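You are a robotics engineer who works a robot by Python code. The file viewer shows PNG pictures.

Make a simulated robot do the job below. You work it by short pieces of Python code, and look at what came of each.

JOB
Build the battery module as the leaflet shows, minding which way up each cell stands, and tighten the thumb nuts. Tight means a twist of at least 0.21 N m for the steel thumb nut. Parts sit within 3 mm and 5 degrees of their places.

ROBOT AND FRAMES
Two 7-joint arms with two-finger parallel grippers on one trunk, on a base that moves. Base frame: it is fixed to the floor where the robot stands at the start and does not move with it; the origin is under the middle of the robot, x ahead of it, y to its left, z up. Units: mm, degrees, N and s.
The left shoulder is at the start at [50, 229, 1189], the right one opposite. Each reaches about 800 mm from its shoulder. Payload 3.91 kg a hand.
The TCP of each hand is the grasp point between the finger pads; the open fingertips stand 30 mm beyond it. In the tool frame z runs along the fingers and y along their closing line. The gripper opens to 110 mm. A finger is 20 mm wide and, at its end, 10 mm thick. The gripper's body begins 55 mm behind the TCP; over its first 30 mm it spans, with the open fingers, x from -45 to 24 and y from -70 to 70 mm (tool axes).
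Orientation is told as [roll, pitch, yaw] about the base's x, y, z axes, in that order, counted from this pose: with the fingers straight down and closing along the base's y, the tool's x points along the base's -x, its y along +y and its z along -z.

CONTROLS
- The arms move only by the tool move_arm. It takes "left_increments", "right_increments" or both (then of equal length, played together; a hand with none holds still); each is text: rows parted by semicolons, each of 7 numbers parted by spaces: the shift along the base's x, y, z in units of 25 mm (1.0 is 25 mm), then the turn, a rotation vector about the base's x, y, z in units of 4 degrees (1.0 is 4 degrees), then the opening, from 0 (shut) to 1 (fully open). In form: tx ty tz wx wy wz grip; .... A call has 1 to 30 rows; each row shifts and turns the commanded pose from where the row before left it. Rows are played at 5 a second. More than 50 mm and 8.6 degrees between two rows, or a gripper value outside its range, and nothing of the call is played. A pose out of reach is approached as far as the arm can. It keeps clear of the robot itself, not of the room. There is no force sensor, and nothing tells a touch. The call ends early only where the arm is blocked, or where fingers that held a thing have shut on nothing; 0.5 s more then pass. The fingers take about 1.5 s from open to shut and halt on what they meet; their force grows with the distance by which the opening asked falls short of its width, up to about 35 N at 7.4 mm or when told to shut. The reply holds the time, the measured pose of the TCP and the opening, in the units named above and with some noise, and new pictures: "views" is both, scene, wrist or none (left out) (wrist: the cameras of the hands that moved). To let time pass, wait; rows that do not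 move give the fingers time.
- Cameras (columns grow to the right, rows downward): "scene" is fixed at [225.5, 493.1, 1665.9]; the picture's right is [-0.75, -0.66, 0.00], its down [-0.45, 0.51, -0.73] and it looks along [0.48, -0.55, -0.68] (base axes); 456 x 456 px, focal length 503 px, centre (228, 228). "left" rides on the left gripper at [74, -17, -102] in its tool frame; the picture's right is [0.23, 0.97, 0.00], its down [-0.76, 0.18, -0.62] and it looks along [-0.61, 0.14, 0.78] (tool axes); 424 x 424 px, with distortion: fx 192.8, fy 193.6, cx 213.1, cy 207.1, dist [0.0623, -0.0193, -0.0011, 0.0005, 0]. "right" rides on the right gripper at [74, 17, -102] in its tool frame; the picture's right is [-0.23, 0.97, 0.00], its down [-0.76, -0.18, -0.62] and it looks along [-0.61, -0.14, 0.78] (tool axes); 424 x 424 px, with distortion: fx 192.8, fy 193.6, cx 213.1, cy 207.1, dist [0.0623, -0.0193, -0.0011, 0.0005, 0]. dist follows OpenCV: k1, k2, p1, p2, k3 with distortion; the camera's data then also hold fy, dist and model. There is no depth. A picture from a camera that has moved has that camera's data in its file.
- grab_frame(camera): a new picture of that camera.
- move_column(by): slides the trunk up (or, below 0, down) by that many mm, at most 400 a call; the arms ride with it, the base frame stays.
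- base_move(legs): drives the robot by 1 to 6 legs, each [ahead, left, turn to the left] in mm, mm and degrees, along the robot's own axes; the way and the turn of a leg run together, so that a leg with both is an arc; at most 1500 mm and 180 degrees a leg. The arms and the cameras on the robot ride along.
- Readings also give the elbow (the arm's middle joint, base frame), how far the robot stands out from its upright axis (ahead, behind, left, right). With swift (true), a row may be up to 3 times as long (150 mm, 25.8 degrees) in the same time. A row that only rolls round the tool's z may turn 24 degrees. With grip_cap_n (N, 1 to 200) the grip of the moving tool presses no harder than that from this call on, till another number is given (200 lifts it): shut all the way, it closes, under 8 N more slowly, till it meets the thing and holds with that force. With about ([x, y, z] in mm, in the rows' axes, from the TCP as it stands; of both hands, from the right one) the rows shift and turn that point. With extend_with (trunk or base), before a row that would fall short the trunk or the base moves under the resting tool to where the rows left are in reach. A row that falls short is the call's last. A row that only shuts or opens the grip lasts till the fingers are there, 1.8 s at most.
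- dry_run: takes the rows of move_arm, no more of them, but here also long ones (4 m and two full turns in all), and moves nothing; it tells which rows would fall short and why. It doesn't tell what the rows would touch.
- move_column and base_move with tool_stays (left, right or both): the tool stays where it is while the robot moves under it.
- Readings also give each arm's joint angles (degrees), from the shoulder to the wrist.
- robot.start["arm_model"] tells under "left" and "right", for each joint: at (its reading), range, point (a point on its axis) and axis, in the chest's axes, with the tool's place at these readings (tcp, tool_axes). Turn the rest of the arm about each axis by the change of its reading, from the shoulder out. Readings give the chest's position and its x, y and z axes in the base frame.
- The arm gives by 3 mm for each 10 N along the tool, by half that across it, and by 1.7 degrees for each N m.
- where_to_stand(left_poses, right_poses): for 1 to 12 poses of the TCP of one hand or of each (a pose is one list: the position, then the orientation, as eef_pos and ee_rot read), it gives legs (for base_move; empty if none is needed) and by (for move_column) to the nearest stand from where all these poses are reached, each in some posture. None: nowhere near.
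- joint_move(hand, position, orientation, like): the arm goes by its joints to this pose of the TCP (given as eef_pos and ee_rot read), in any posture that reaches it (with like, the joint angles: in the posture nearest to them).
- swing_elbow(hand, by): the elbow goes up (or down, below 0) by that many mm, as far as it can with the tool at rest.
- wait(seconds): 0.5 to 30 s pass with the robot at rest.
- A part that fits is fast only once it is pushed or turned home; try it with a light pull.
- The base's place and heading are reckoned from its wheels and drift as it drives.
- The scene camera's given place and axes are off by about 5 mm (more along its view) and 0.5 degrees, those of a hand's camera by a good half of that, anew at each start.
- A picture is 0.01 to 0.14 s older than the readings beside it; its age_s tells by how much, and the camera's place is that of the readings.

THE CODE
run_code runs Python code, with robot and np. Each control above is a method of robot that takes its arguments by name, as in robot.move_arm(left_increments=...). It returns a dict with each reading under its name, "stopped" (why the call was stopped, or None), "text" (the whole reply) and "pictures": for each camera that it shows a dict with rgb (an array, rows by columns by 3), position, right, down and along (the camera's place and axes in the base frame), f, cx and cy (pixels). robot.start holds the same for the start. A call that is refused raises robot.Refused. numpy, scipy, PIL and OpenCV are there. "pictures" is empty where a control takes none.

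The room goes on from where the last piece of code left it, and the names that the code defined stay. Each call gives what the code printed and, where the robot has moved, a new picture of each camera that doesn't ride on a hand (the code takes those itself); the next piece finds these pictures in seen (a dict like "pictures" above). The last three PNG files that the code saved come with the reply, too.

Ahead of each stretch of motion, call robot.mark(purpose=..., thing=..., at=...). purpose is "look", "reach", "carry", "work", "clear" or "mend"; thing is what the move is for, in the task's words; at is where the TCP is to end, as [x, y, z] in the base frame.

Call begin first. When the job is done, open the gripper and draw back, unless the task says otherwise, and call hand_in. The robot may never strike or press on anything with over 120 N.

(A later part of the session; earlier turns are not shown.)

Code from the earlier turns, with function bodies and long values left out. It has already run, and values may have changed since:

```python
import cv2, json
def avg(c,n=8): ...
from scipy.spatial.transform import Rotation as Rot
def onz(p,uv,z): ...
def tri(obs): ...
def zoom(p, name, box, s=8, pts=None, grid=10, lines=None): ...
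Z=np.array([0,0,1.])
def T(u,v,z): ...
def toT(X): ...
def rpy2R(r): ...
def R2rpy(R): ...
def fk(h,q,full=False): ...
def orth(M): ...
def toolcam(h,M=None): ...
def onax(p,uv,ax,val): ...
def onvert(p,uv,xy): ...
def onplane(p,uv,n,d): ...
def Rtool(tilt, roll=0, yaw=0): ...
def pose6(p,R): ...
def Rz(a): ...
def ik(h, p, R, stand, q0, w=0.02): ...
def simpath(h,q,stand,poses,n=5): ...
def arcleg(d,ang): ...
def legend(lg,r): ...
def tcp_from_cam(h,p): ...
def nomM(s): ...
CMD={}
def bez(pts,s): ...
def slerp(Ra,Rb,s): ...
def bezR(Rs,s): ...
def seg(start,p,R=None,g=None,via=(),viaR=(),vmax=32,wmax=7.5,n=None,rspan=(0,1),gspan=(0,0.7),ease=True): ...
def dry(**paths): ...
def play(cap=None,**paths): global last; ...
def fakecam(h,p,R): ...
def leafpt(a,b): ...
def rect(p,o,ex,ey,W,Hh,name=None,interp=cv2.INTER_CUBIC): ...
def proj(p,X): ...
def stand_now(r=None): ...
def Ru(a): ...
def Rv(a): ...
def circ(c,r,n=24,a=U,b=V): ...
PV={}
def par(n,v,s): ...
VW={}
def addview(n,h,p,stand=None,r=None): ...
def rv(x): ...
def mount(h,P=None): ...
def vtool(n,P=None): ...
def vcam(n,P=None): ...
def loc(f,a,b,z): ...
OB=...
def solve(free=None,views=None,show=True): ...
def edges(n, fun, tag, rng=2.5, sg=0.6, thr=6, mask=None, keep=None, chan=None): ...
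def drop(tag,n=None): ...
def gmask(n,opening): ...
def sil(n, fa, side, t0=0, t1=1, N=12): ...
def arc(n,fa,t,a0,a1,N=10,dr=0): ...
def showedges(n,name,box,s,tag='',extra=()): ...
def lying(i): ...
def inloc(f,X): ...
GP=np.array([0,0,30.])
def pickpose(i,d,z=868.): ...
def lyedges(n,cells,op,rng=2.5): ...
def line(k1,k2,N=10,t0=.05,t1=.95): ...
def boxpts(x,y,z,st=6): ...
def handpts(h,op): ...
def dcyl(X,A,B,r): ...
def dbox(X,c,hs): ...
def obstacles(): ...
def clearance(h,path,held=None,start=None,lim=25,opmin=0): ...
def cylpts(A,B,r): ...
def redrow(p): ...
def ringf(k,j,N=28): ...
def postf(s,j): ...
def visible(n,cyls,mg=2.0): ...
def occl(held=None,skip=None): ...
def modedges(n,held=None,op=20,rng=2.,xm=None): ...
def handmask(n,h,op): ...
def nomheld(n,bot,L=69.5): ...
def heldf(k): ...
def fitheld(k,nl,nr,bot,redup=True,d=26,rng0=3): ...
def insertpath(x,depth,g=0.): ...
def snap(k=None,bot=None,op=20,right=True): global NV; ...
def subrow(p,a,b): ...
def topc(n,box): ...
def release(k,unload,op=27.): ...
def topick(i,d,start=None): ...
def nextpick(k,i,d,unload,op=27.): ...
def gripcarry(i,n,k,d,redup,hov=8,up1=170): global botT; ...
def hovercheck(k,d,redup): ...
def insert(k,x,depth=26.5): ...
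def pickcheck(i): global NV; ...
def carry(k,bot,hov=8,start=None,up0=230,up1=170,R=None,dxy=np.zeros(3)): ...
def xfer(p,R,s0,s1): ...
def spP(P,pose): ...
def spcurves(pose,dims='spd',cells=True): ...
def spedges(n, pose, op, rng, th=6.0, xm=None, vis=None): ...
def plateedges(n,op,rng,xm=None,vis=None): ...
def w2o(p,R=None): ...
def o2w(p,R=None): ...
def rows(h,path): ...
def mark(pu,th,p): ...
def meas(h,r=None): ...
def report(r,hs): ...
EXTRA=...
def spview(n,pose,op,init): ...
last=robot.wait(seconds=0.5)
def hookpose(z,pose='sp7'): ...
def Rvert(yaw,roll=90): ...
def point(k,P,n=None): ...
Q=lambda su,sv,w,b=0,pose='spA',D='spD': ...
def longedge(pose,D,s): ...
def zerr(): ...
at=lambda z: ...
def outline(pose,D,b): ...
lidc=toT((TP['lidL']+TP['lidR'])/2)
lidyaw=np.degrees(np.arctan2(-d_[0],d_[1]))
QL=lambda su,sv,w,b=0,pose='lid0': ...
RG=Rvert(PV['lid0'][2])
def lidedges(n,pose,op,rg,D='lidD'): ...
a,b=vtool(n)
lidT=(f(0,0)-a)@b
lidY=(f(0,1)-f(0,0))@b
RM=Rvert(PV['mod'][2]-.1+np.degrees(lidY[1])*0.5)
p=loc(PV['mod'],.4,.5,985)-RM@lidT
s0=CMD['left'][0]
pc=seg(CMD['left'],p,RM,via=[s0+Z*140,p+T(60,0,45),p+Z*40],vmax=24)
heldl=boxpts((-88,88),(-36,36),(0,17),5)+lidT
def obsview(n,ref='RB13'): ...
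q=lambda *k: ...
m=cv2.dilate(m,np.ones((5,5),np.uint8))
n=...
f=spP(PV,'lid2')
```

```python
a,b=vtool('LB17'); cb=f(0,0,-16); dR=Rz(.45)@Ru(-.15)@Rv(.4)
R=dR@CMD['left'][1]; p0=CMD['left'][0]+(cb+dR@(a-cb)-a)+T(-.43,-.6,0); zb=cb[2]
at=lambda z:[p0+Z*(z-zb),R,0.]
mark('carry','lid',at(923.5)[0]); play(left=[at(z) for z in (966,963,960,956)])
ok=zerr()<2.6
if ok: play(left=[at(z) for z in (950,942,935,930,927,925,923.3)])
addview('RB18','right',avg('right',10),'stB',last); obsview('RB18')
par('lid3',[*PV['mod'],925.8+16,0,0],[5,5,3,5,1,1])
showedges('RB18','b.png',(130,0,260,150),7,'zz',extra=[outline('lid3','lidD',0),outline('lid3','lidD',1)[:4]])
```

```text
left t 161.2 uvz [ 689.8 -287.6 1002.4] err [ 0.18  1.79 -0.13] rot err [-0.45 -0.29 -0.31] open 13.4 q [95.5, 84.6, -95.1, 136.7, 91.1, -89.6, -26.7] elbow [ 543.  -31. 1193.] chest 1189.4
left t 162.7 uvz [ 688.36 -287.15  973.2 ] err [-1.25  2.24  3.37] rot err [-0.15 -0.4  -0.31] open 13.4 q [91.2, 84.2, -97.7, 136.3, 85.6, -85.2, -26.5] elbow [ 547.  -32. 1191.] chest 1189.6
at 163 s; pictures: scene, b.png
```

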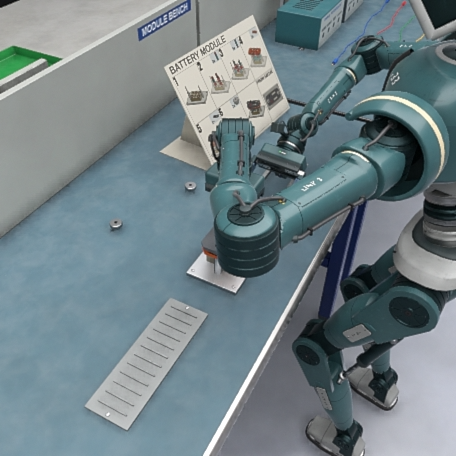

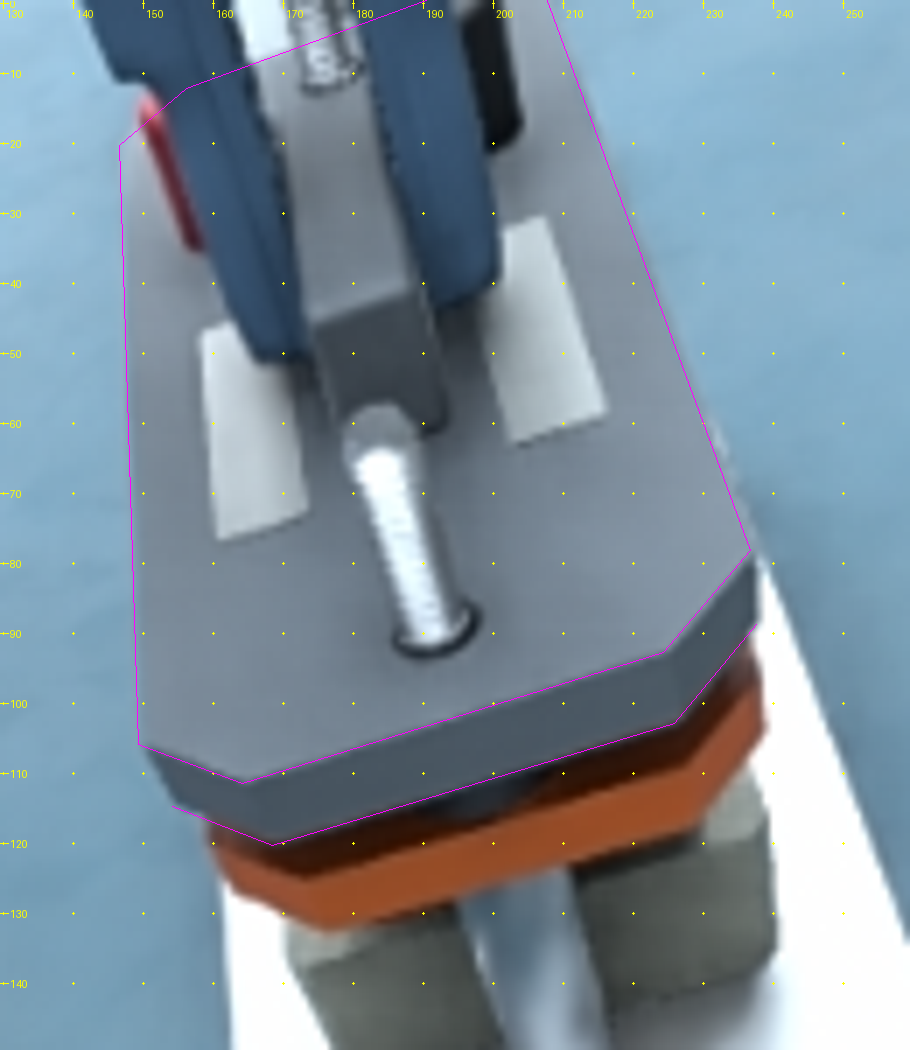

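```python
p1=CMD['left'][0]+Z*2.5; rl=[[p1,R,0.],[p1,R,24.],[p1+Z*10,R,28.],[p1+T(3,0,30),R,34.]]
mc=PV['mod']; EXTRA['lid']=lambda X:np.min([dbox(X,[*mc[:2],934],[37,88,8]),dbox(X,[mc[0],mc[1]-9,949],[7.5,26,7.6])]+[dcyl(X,loc(mc,s*19,36,941),loc(mc,s*19,36,956.6),7.5) for s in (-1,1)],0)
nR=toT(onz(vcam('LB17'),(301.8,236.1),869)); print('nutR',nR,PV['xnutR'])
RG=Rtool(0,60); p=T(892,-443.5,880)-RG@GP
pp=seg(rl[-1],p,RG,g=42.,via=[rl[-1][0]+T(25,-10,30),p+T(-30,25,90)],vmax=28,gspan=(.0,.3))
clearance('left',pp,start=rl[-1],lim=50)
mark('clear','lid',rl[-1][0]); play(left=rl)
if 'every row' in dry(left=pp)['text']:
    mark('reach','thumb nut',p); play(left=pp)
    addview('LB19','left',avg('left',16),'stB',last); addview('RB19','right',avg('right',10),'stB',last); obsview('RB19'); addview('SB19','scene',avg('scene',4))
    zoom(vcam('LB19'),'a.png',(170,130,270,220),10); showedges('RB19','b.png',(130,0,260,150),6,'zz',extra=[outline('lid3','lidD',0),outline('lid3','lidD',1)[:4]])
    showedges('SB19','c.png',(180,185,290,295),8,'zz',extra=[outline('lid3','lidD',0)])
```

```text
nutR [ 892.27 -443.15  869.  ] [ 892.72 -443.75  867.76]
rows 12 {('fing', 'BM'): (42.1, 0), ('fing', 'FL'): (47.3, 0), ('fing', 'FR'): (43.6, 0), ('fing', 'BL'): (47.1, 0), ('fing', 'BR'): (44.4, 0), ('fing', 'FM'): (42.3, 0), ('fing', 'spacer'): (49.2, 0), ('fing', 'lid'): (19.9, 0), ('fing', 'postR'): (34.9, 2), ('fing', 'nutR'): (13.3, 11), ('fing', 'table'): (28.0, 11)}
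left t 164.2 uvz [ 693.28 -286.79 1003.9 ] err [0.67 2.6  1.57] rot err [-0.15 -0.4   0.19] open 33.8 q [94.3, 84.1, -93.7, 136.1, 90.8, -89.8, -26.4] elbow [ 545.  -32. 1193.] chest 1189.4
{'left': 12} every row is in reach
left t 167.0 uvz [ 891.98 -441.92  911.1 ] err [-0.02  1.58  1.1 ] rot err [ 0.24 -0.21  0.01] open 42.0 q [87.4, 36.0, -102.0, 81.8, 89.6, -76.5, -2.0] elbow [ 723. -215. 1171.] chest 1187.2
at 167 s; pictures: scene, a.png, b.png, c.png
```

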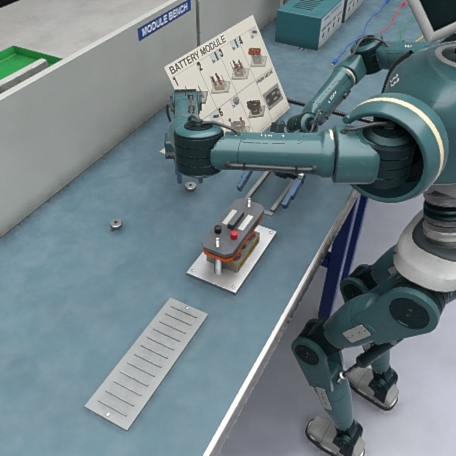

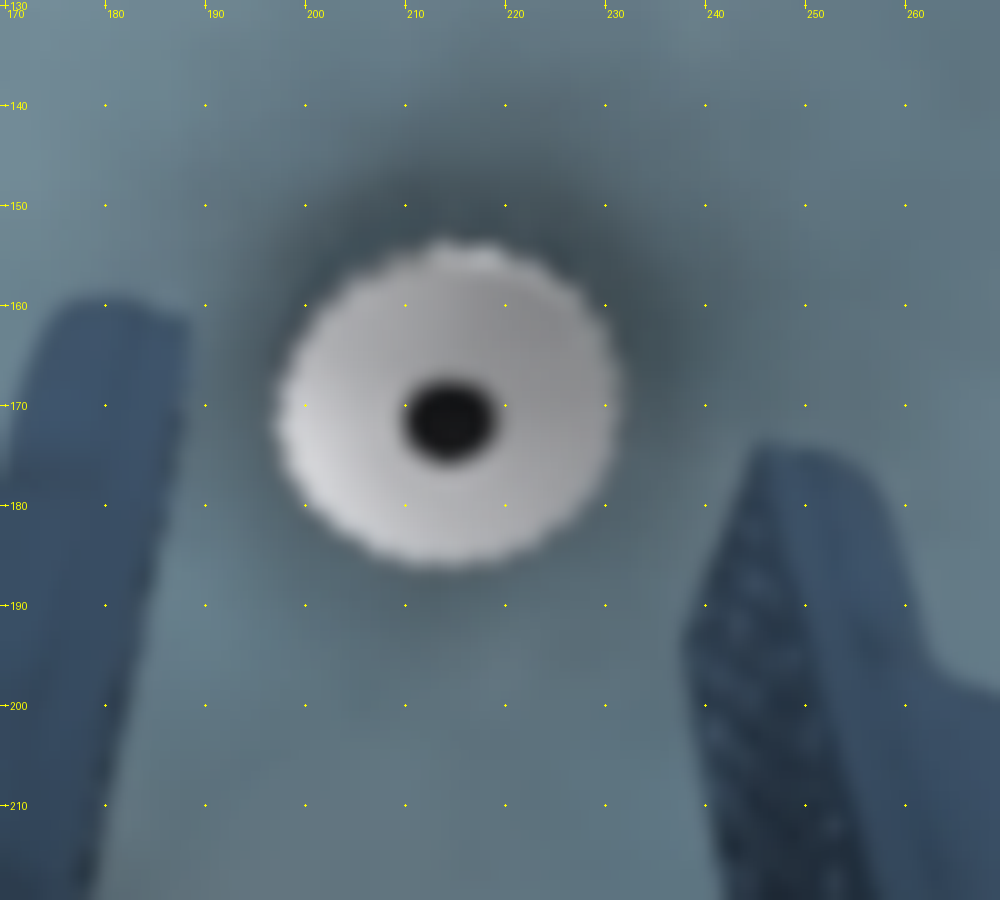

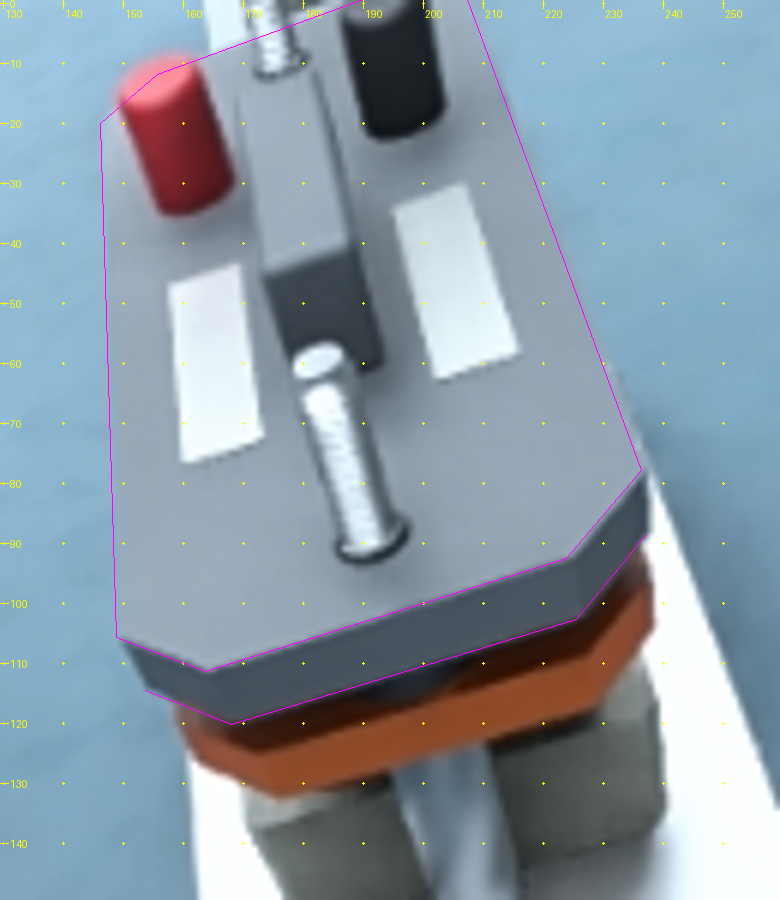

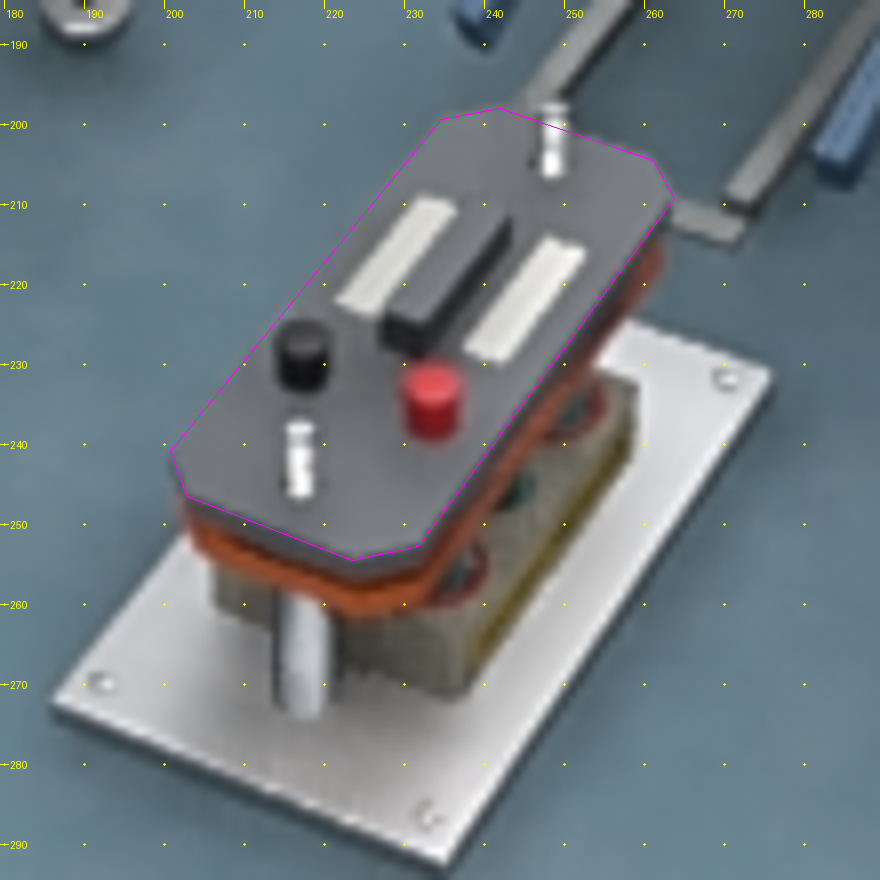

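```python
def darkc(n,uv,r=8):
    im=VW[n]['p']['rgb'].mean(2); ys,xs=np.mgrid[0:424,0:424]; c=np.array(uv,float)
    for i in range(4):
        m=np.hypot(xs-c[0],ys-c[1])<r; lo,hi=im[m].min(),np.percentile(im[m],85); w=np.clip((lo+.65*(hi-lo)-im)/(.3*(hi-lo)),0,1)*m; c=np.array([(w*xs).sum(),(w*ys).sum()])/w.sum()
    return c
c=vcam('LB19'); uv=darkc('LB19',(214.4,171.6)); print(uv)
for z in (867,868,869,870): print(z,toT(onz(c,uv,z)),np.linalg.norm(onz(c,(196.9,171),z-1)-onz(c,(232.2,169.5),z-1)))
print(toT(tri([(c,uv),(vcam('LB17'),(301.8,236.1)),(vcam('L20'),(409.4,228.5)),(vcam('S0'),(190,184.6))])[0]))
a,b=vtool('LB19'); CMD['left'][0]=a.copy()
NZ=868.7; p=onz(c,uv,NZ)-Z*12-RG@GP; print(toT(p-a))
mark('reach','thumb nut',p); play(left=[[p+Z*17,RG,42.],[p+Z*9,RG,42.],[p+Z*3,RG,42.],[p,RG,42.]])
addview('LB20','left',avg('left',20),'stB',last); uv2=darkc('LB20',proj(vcam('LB20'),onz(c,uv,NZ))[0],9)
tc=toolcam('left',mount('left')); tc['f']*=PV['fleft'][0]; tc['fy']*=PV['fleft'][0]
a,b=vtool('LB20'); print(uv2,'true-cmd',toT(a-CMD['left'][0]),'nut top in tool',(onz(vcam('LB20'),uv2,NZ)-a)@b,onax(tc,uv2,2,18))
zoom(vcam('LB20'),'a.png',(170,140,270,230),10)
```

```text
[214.62 171.55]
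867 [ 893.23 -443.1   867.  ] 29.9264555375717
868 [ 892.85 -442.72  868.  ] 29.723672367889105
869 [ 892.48 -442.33  869.  ] 29.520889198206543
870 [ 892.1  -441.95  870.  ] 29.318106028524088
[ 891.63 -442.12  869.85]
[  0.36   0.08 -24.01]
left t 168.0 uvz [ 892.22 -441.77  885.9 ] err [-0.37  0.68 -0.8 ] rot err [ 0.2  -0.35 -0.09] open 42.0 q [84.8, 35.3, -102.4, 80.4, 88.0, -74.2, -2.4] elbow [ 724. -216. 1160.] chest 1187.1
[214.86 186.6 ] true-cmd [-0.27  0.14  0.01] nut top in tool [ 0.45  0.15 18.01] [ 0.45  0.15 18.  ]
at 168 s; pictures: scene, a.png
```

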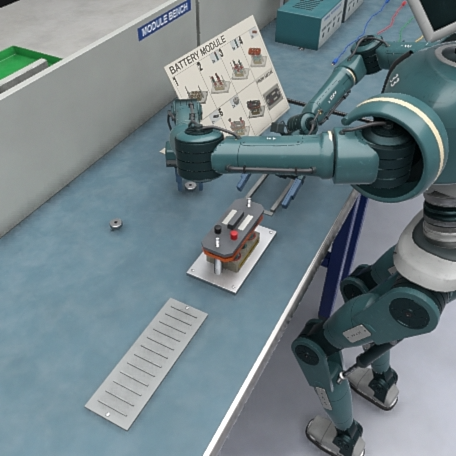

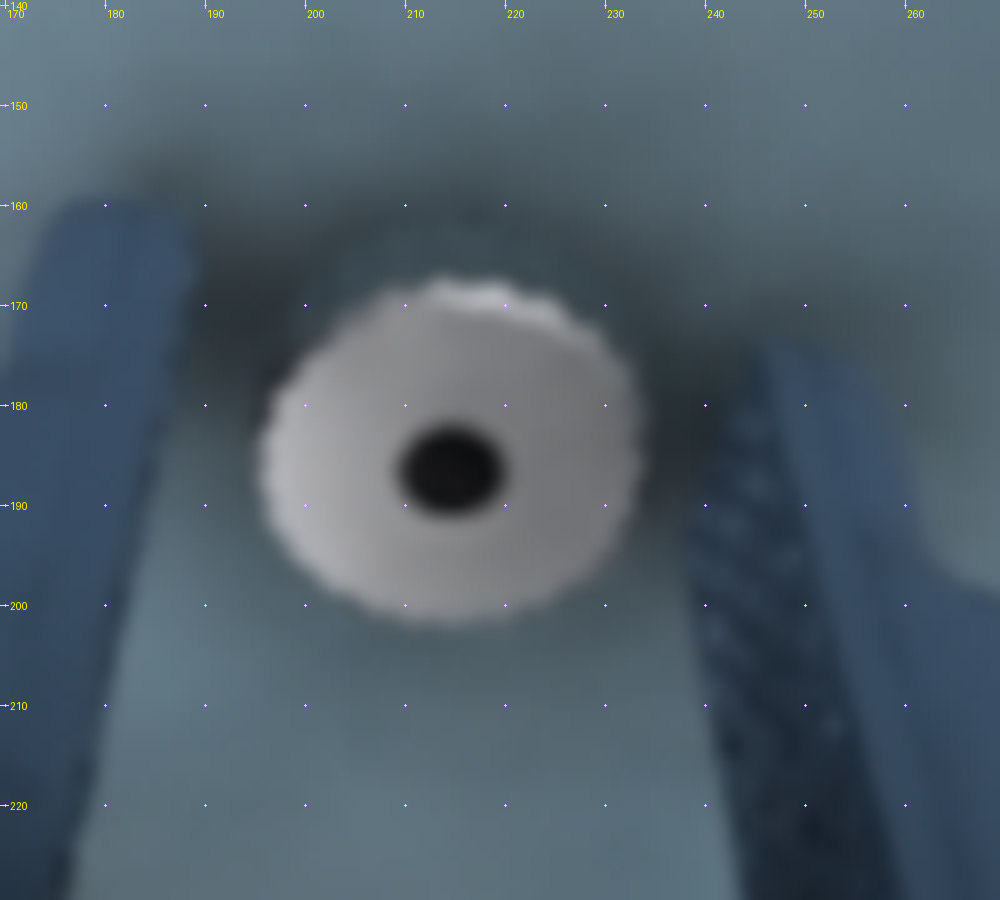

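```python
p=CMD['left'][0]+RG@[.5,.1,0]; mark('reach','thumb nut',p); play(left=[[p,RG,38.],[p,RG,0.]])
EXTRA.pop('nutR')
R0n=Rtool(0,-80); PR_=point('sR3',PV); p=PR_+Z*11.5-R0n@GP; s0=CMD['left'][0]
pc=seg(CMD['left'],p,R0n,via=[s0+T(0,10,150),p+T(60,0,45),p+Z*40],vmax=24,wmax=8.4,rspan=(.12,.92))
clearance('left',pc,cylpts(np.array([0,0,18.]),np.array([0,0,36.]),15),opmin=30,lim=45)
if 28<last['left_opening']<32 and 'every row' in dry(left=pc)['text']:
    mark('carry','thumb nut',p); play(left=pc); print([l for l in last['text'].split('\n') if 'allow' in l])
    addview('LB21','left',avg('left',20),'stB',last); addview('RB21','right',avg('right',10),'stB',last); obsview('RB21')
    showedges('LB21','a.png',(100,0,380,260),4,'zz',extra=[outline('lid3','lidD',0)]); zoom(vcam('RB21'),'b.png',(135,0,225,100),10)
```

```text
left t 169.0 uvz [ 892.36 -441.6   885.9 ] err [-0.07  0.37 -0.8 ] rot err [ 0.2  -0.35 -0.09] open 29.4 q [84.8, 35.3, -102.4, 80.4, 88.0, -74.2, -2.4] elbow [ 724. -216. 1160.] chest 1187.1
rows 21 {('fing', 'table'): (10.6, 0), ('held', 'table'): (4.6, 0), ('held', 'postR'): (12.3, 20), ('fing', 'postR'): (16.0, 20), ('fing', 'lid'): (31.0, 20), ('held', 'lid'): (25.2, 20), ('held', 'FR'): (38.0, 20), ('held', 'BR'): (37.9, 20), ('fing', 'FR'): (42.3, 20), ('fing', 'BR'): (44.5, 20), ('held', 'spacer'): (41.7, 20)}
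{'left': 21} every row is in reach
left t 173.6 uvz [ 687.26 -359.49 1002.8 ] err [-1.12  0.32 -1.23] rot err [ 0.18 -0.13 -0.19] open 29.4 q [101.0, 68.2, -101.2, 136.9, 91.9, -86.5, 160.0] elbow [ 615.  -75. 1214.] chest 1188.7
["left joints allow a turn about the tool's z of: [330.0, -10.0]"]
at 174 s; pictures: scene, a.png, b.png
```

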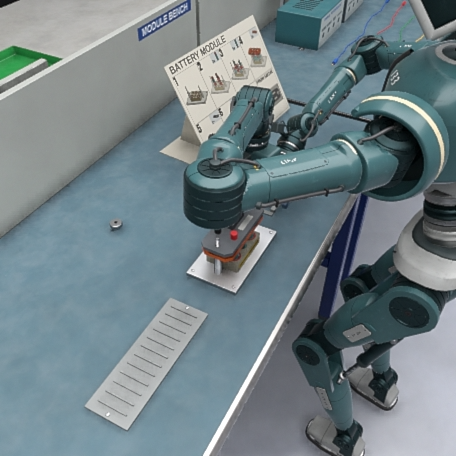

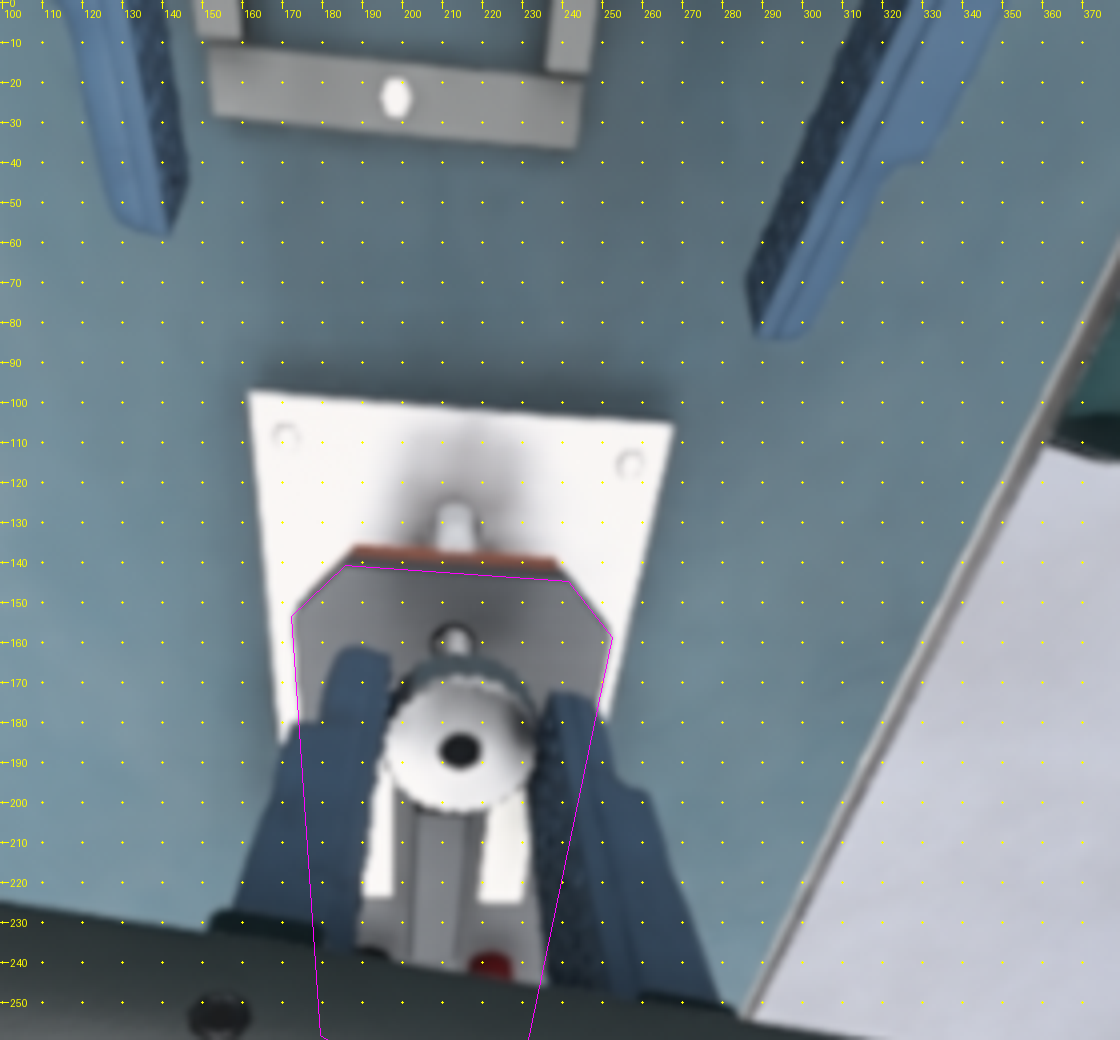

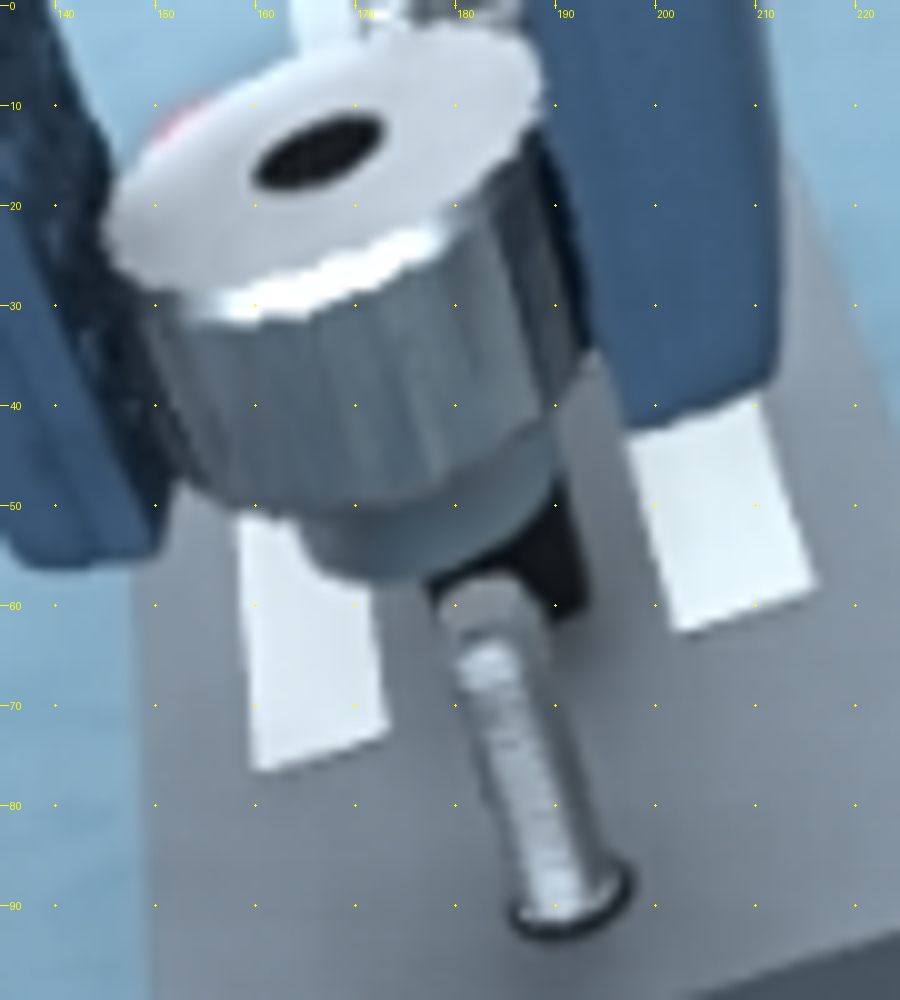

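```python
def stackmask(n,dil=7):
    c=vcam(n); m=np.zeros((424,424),np.uint8)
    for pts in (outline('lid3','lidD',0)+outline('spB','spD',1),[loc(PV['mod'],a,b,z) for a in (-38,38) for b in (-57,57) for z in (863,889)]):
        X=np.array(pts); 
        cv2.fillConvexPoly(m,cv2.convexHull(np.round(np.clip(proj(c,X),-2000,2000)).astype(np.int32)),1)
    return cv2.dilate(m,np.ones((dil,dil),np.uint8))
def nutmask():
    m=np.zeros((424,424),np.uint8); cv2.circle(m,(214,183),26,1,-1); return m
def leftfit(n,op,free=()):
    for rg in (3,1.5):
        plateedges(n,op,rg,stackmask(n)|nutmask(),vis=lambda X,uv:np.ones(len(X),bool))
        drop('lid',n); C=spcurves('lid3','lidD',False); o=vcam(n)['position']; cen=spP(PV,'lid3')(0,0); m=gmask(n,op)|nutmask()
        for k,f in C.items():
            if k[0]=='ph': continue
            X=f(PV); nrm=np.cross(X[-1]-X[0],Z); nrm*=np.sign(nrm@(X[0]-cen))
            if (o-X[0])@nrm<0: edges(n,f,'lid',rg,mask=m,thr=4)
        solve(['n'+n,*free],[n],show=False)
    return vtool(n)
q=lambda *k:('q','lid3','lidD',*k)
OB['RB19']={q(-1,-1,'side',0):(149.2,105.8),q(-1,-1,'end',0):(164.4,111.3),q(1,-1,'end',0):(224.3,92.6),q(1,-1,'side',0):(236.6,78)}
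solve(['lid3'],['RB19']); par('lid3',[*PV['mod'],941.8,0,0],[.4,.4,.2,.3,.1,.1]); solve(['lid3'],['RB19'])
a,b=leftfit('LB21',30); solve(['lid3','nLB21'],['RB19','LB21']); a,b=vtool('LB21')
print('true-cmd',toT(a-CMD['left'][0]),toT(np.degrees(Rot.from_matrix(b@CMD['left'][1].T).as_rotvec())),'tip-post',toT(a+b@GP-PR_))
ul=darkc('LB21',(214.5,187),8); ur=np.array([166.4,14.7]); X,e_=tri([(vcam('LB21'),ul),(vcam('RB21'),ur)]); print(ul,'nut top - post top',toT(X-PR_),e_,'in tool',(X-a)@b)
cR=vcam('RB21'); print('post top in right',toT(onz(vcam('RB19'),(182.3,59.3),PR_[2])-PR_))
showedges('RB21','b.png',(135,0,225,100),10,'zz',extra=[circ(X-Z*1.5,15),circ(X-Z*12,15),circ(X-Z*18,10),circ(PR_,3.3),circ(PR_-Z*20.7,4)])
```

```text
lid3 [688.922, -287.2, -0.257, 941.61, 0.042, 0.182] +- [1.04 0.68 0.77 1.13 0.77 0.5 ]
lid3 [689.312, -287.451, -0.559, 941.731, 0.011, 0.001] +- [0.23 0.3  0.15 0.21 0.09 0.09]
lid3 [689.321, -287.453, -0.558, 941.732, 0.011, 0.001] +- [0.23 0.3  0.15 0.2  0.09 0.09]
nLB21 [0.316, -0.609, 0.075, -0.064, -0.048, -0.003] +- [0.28 0.29 0.47 0.11 0.1  0.11]
true-cmd [-1.64 -0.12 -0.53] [ 0.11 -0.17 -0.12] tip-post [-1.55 -0.06 10.97]
[214.66 187.06] nut top - post top [-1.33 -0.77 24.03] [0.31502789961777133, 0.31502789961795213] in tool [ 0.62 -0.37 16.93]
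post top in right [0.31 0.97 0.  ]
at 174 s; pictures: b.png
```

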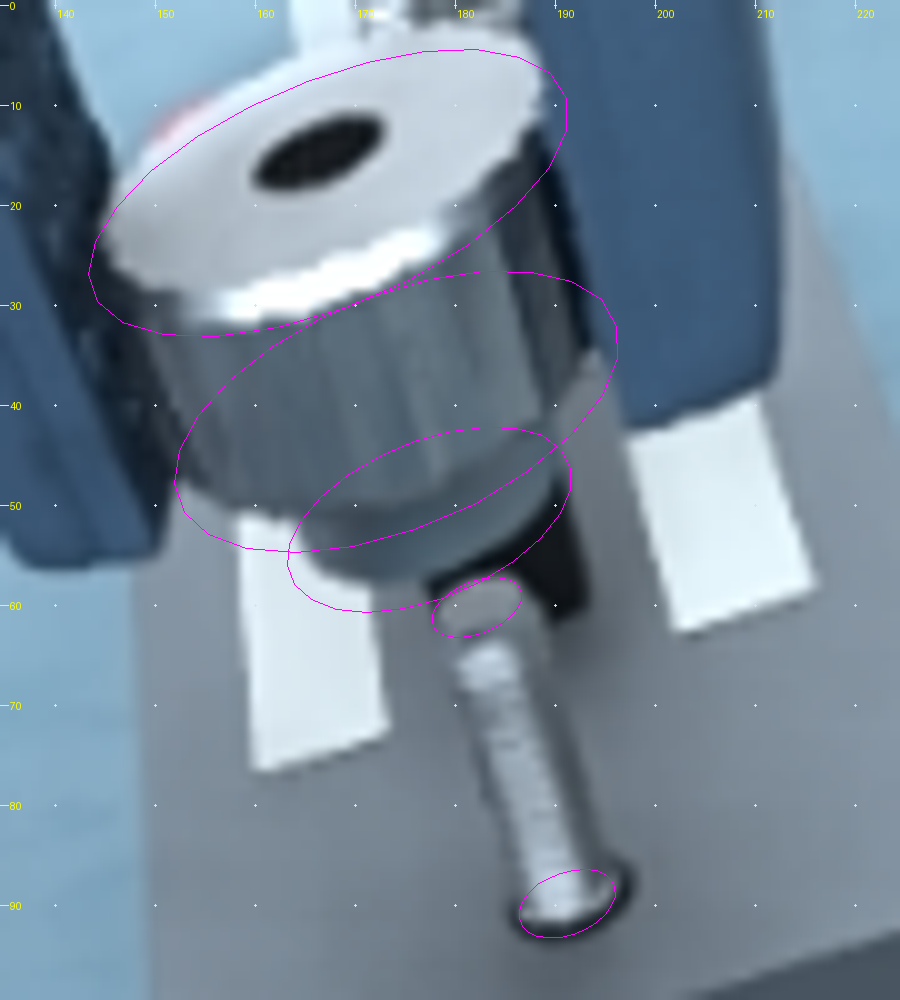

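```python
CMD['left'][0]=a.copy(); AXR=PR_+T(.3,.1,0)
def nutpose(ax,tipz,roll,g=0.): 
    R=Rtool(0,roll); return [np.array([ax[0],ax[1],tipz])-R@GP,R,g]
NS=22
def nutsnap(op=30,right=True,ax=None,pic=True):
    global NS
    ax=AXR if ax is None else ax
    n='LB%d'%NS; nr='RB%d'%NS; NS+=1; addview(n,'left',avg('left',12),'stB',last); a,b=leftfit(n,op)
    ul=darkc(n,(214.6,187),8)
    print(n,'true-cmd',toT(a-CMD['left'][0]),'rot',toT(np.degrees(Rot.from_matrix(b@CMD['left'][1].T).as_rotvec())),'tip-axis',toT(a+b@GP-ax)[:2],'tip z',round((a+b@GP)[2],2),'bore px',ul)
    if pic: showedges(n,'a.png',(130,90,310,260),5,'zz')
    if right:
        addview(nr,'right',avg('right',6),'stB',last); obsview(nr)
        if pic: zoom(vcam(nr),'b.png',(125,0,245,120),7)
    return n,nr
z0=(a+b@GP)[2]
pp=[nutpose(AXR,z0-d,-80) for d in (3,6,8,9.5,11)]
mark('carry','thumb nut',pp[-1][0]); play(left=pp); n,nr=nutsnap()
```

```text
left t 175.0 uvz [ 689.31 -359.06  992.8 ] err [0.64 0.65 0.31] rot err [ 0.08 -0.12 -0.29] open 29.4 q [99.4, 68.1, -102.0, 136.5, 89.9, -85.3, 159.6] elbow [ 616.  -76. 1208.] chest 1188.7
LB22 true-cmd [0.25 0.16 0.88] rot [ 0.04 -0.08 -0.21] tip-axis [0.29 0.18] tip z 963.38 bore px [214.67 187.03]
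at 175 s; pictures: scene, a.png, b.png
```

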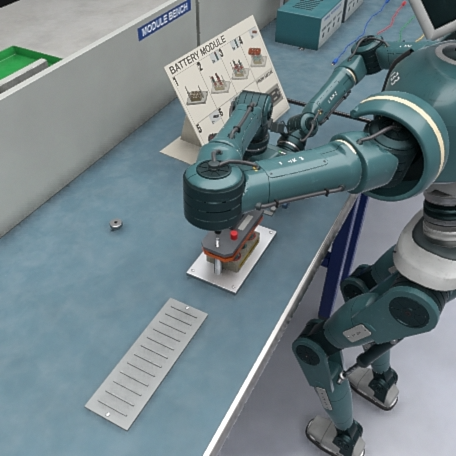

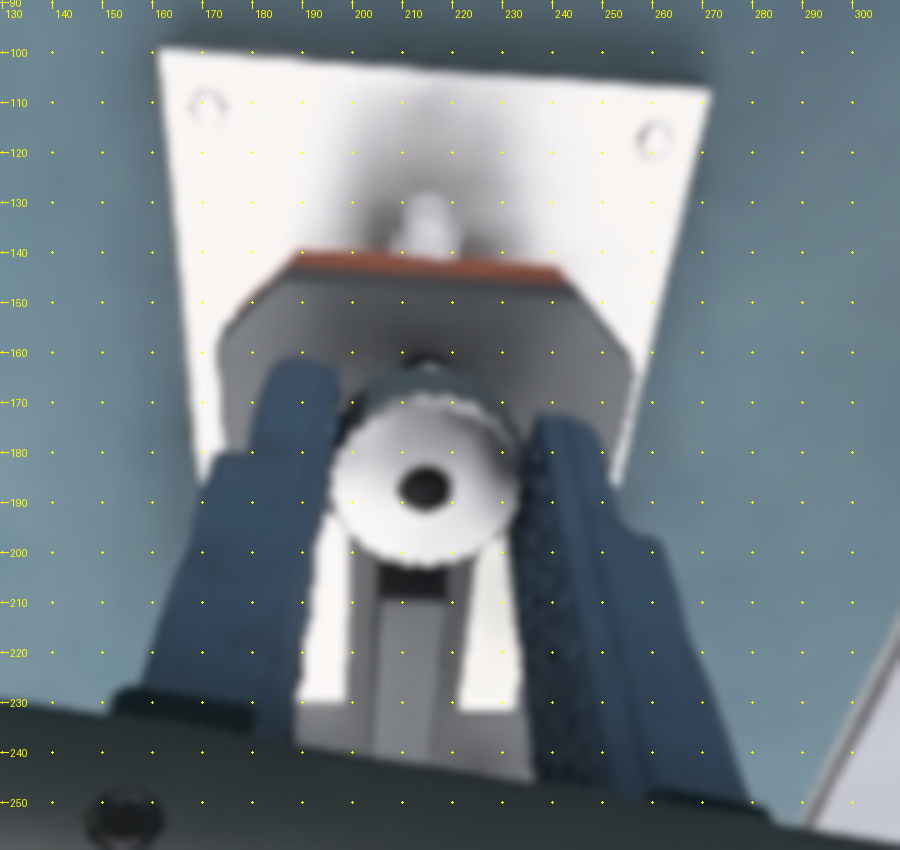

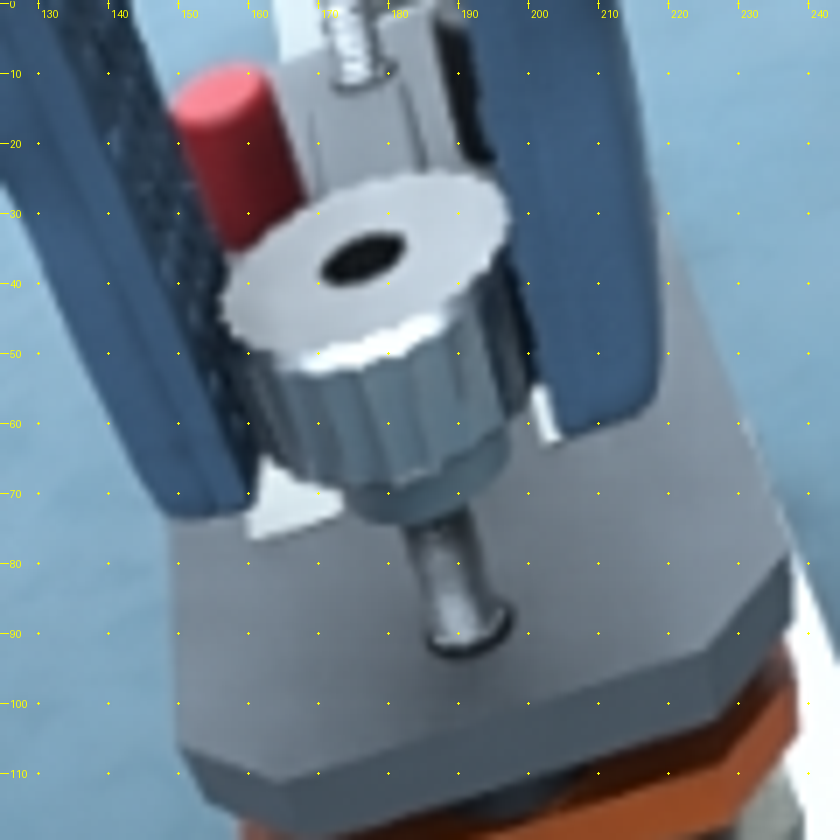

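```python
def nuttop(nr,zg):
    c=vcam(nr); uv=darkc(nr,proj(c,[AXR[0],AXR[1],zg])[0],9); X=onvert(c,uv,AXR[:2]); print(nr,'bore',uv,'nut top',round(X[2],2),'du',round(toT(X-AXR)[0],2)); return X[2]
zt0=nuttop(nr,976)
zc=CMD['left'][0][2]-30
pp=[nutpose(AXR,zc-d,-80) for d in (1.5,3)]
mark('work','thumb nut',pp[-1][0]); play(left=pp); n,nr=nutsnap(); zt1=nuttop(nr,974.5)
```

```text
RB22 bore [176.38  36.59] nut top 975.44 du 0.53
left t 175.9 uvz [ 690.19 -359.27  990.3 ] err [1.51 0.44 0.81] rot err [ 0.21  0.06 -0.29] open 29.4 q [98.9, 67.9, -102.2, 136.3, 89.5, -85.1, 159.6] elbow [ 619.  -77. 1206.] chest 1188.7
LB23 true-cmd [0.32 0.04 0.32] rot [ 0.1   0.08 -0.23] tip-axis [0.28 0.09] tip z 959.81 bore px [214.62 187.06]
RB23 bore [178.16  42.4 ] nut top 972.52 du 0.48
at 176 s; pictures: scene, a.png, b.png
```

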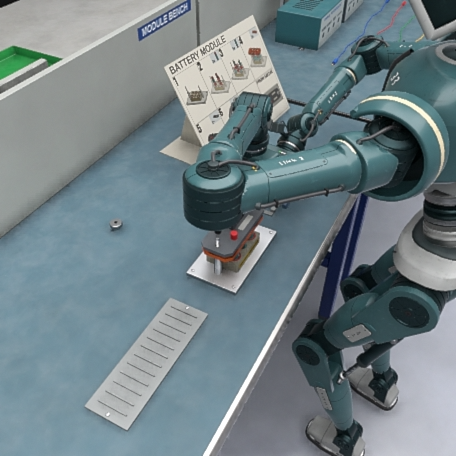

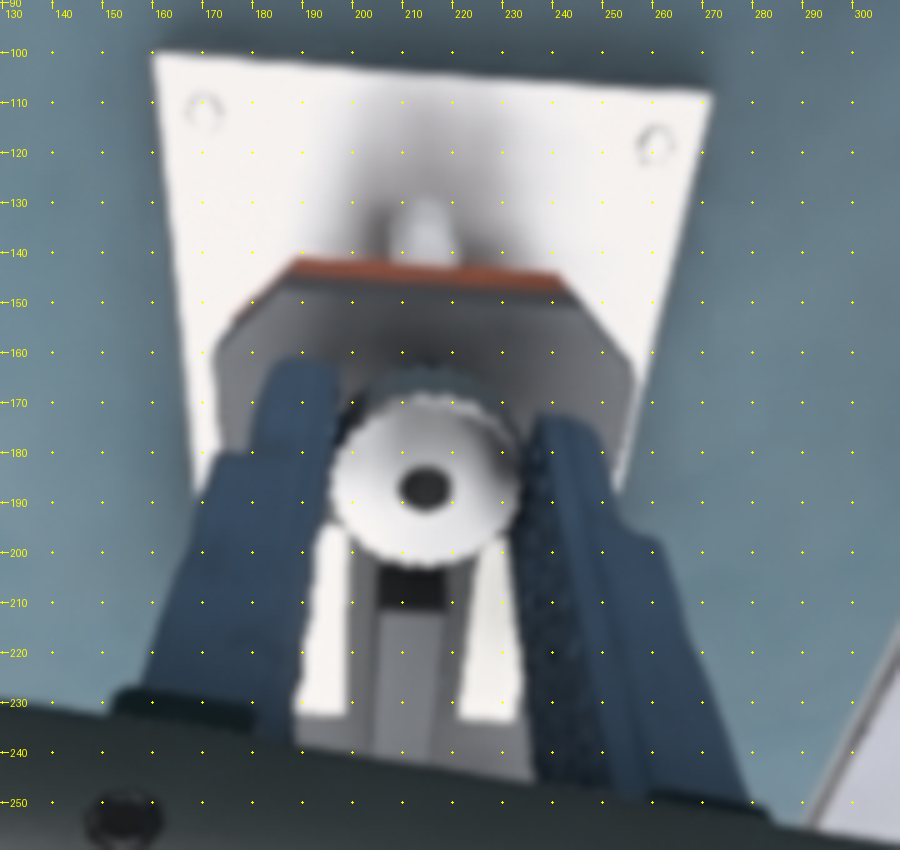

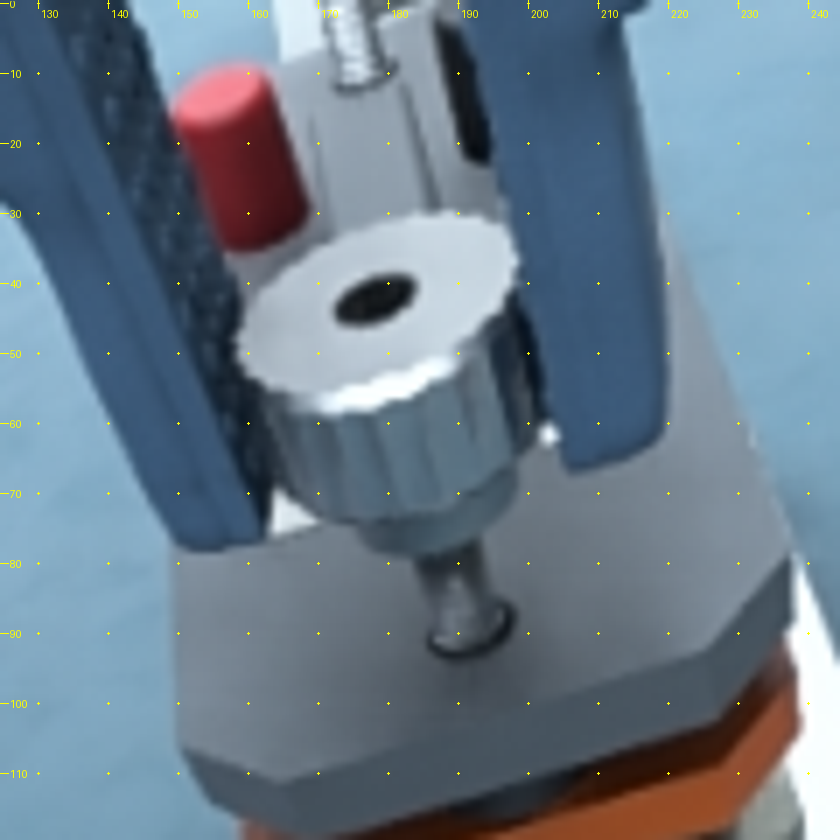

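```python
zt=zt1
for i in range(4):
    zc=CMD['left'][0][2]-30
    pp=[nutpose(AXR,zc-d,-80) for d in (2,4)]
    mark('work','thumb nut',pp[-1][0]); play(left=pp); n,nr=nutsnap(); z2=nuttop(nr,zt-2.5); d=zt-z2; zt=z2
    if d<3.2: break
```

```text
left t 176.6 uvz [ 688.68 -359.11  986.  ] err [0.01 0.6  0.51] rot err [ 0.1  -0.02 -0.19] open 29.4 q [100.0, 67.9, -104.4, 136.3, 88.9, -83.9, 159.6] elbow [ 621.  -74. 1210.] chest 1189.1
LB24 true-cmd [0.24 0.24 0.52] rot [ 0.07 -0.01 -0.21] tip-axis [0.25 0.27] tip z 956.01 bore px [214.73 187.25]
RB24 bore [180.16  49.34] nut top 968.66 du 0.53
left t 177.5 uvz [ 689.11 -360.34  981.7 ] err [ 0.43 -0.64  0.21] rot err [ 0.27  0.36 -0.29] open 29.4 q [99.4, 67.6, -104.8, 136.0, 88.4, -83.6, 159.5] elbow [ 621.  -74. 1209.] chest 1191.4
LB25 true-cmd [-0.19  0.07  0.46] rot [ 0.2   0.38 -0.28] tip-axis [-0.39  0.17] tip z 951.95 bore px [214.8  188.04]
RB25 bore [181.05  54.44] nut top 966.02 du -0.19
at 177 s; pictures: scene, a.png, b.png
```

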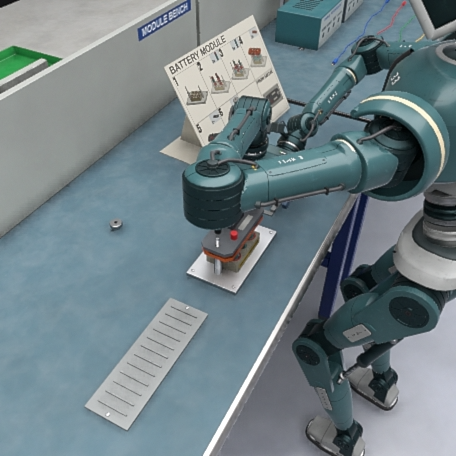

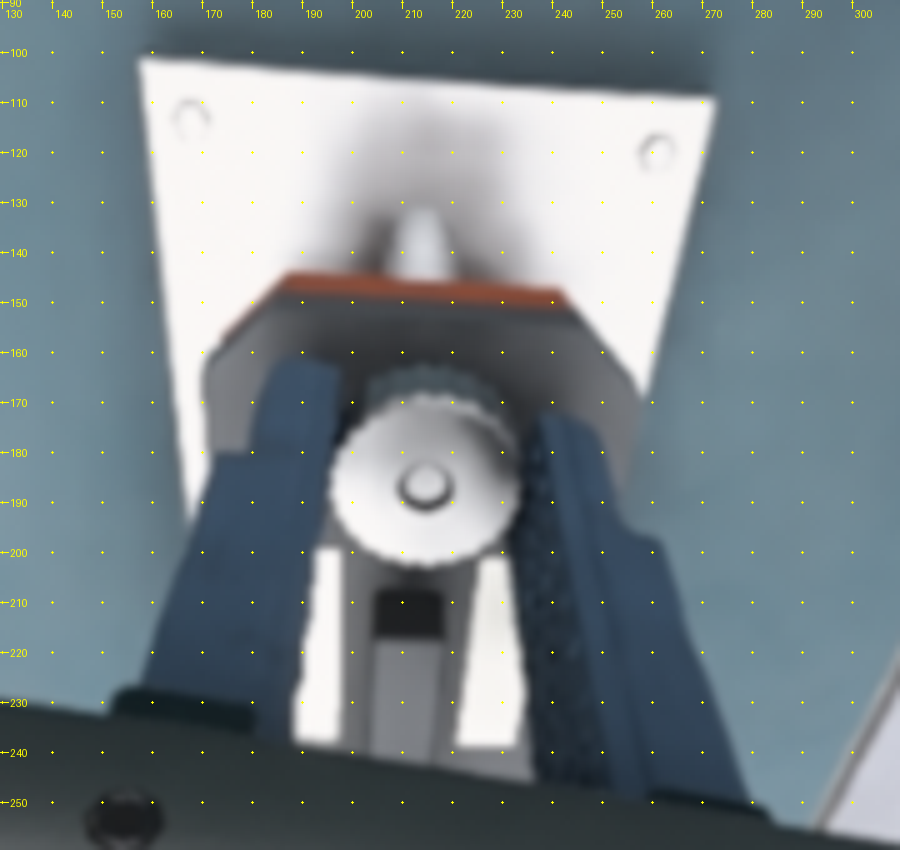

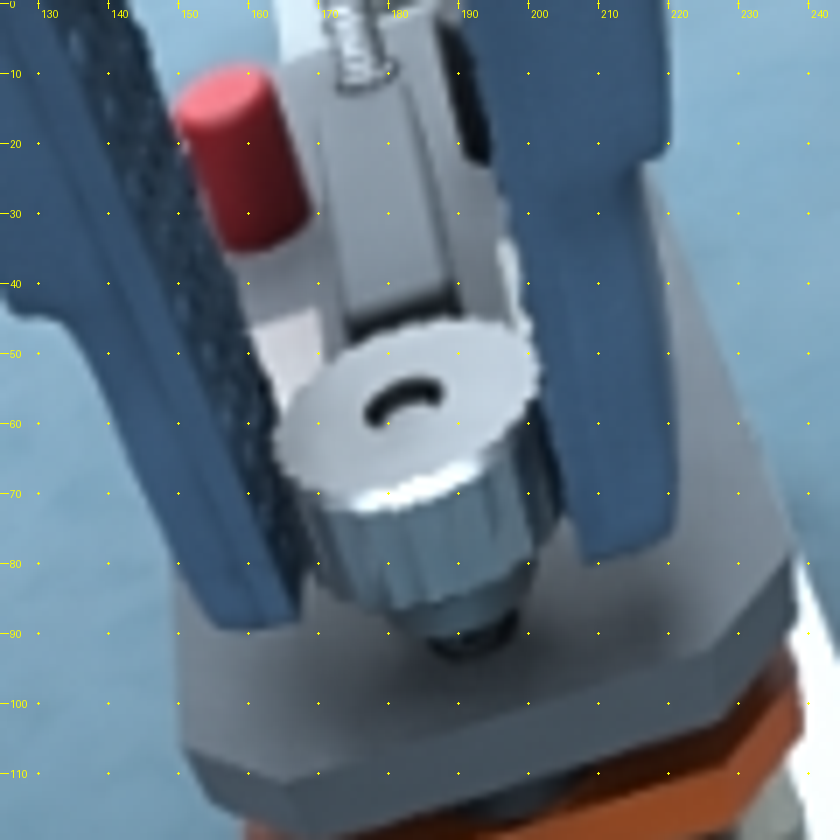

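```python
for i in range(3):
    zc=CMD['left'][0][2]-30
    pp=[nutpose(AXR,zc-d,-80) for d in (1.7,3.5)]
    mark('work','thumb nut',pp[-1][0]); play(left=pp); n,nr=nutsnap()
    if (vtool(n)[0]-CMD['left'][0])[2]>1.4: break
```

```text
left t 178.1 uvz [ 689.11 -360.34  981.7 ] err [ 0.43 -0.64  3.71] rot err [ 0.25  0.26 -0.39] open 29.4 q [99.3, 67.6, -104.7, 136.0, 88.3, -83.5, 159.5] elbow [ 621.  -74. 1209.] chest 1191.6
LB26 true-cmd [-0.2   0.1   3.89] rot [ 0.2   0.29 -0.32] tip-axis [-0.35  0.21] tip z 951.88 bore px [214.81 188.08]
at 178 s; pictures: scene, a.png, b.png
```

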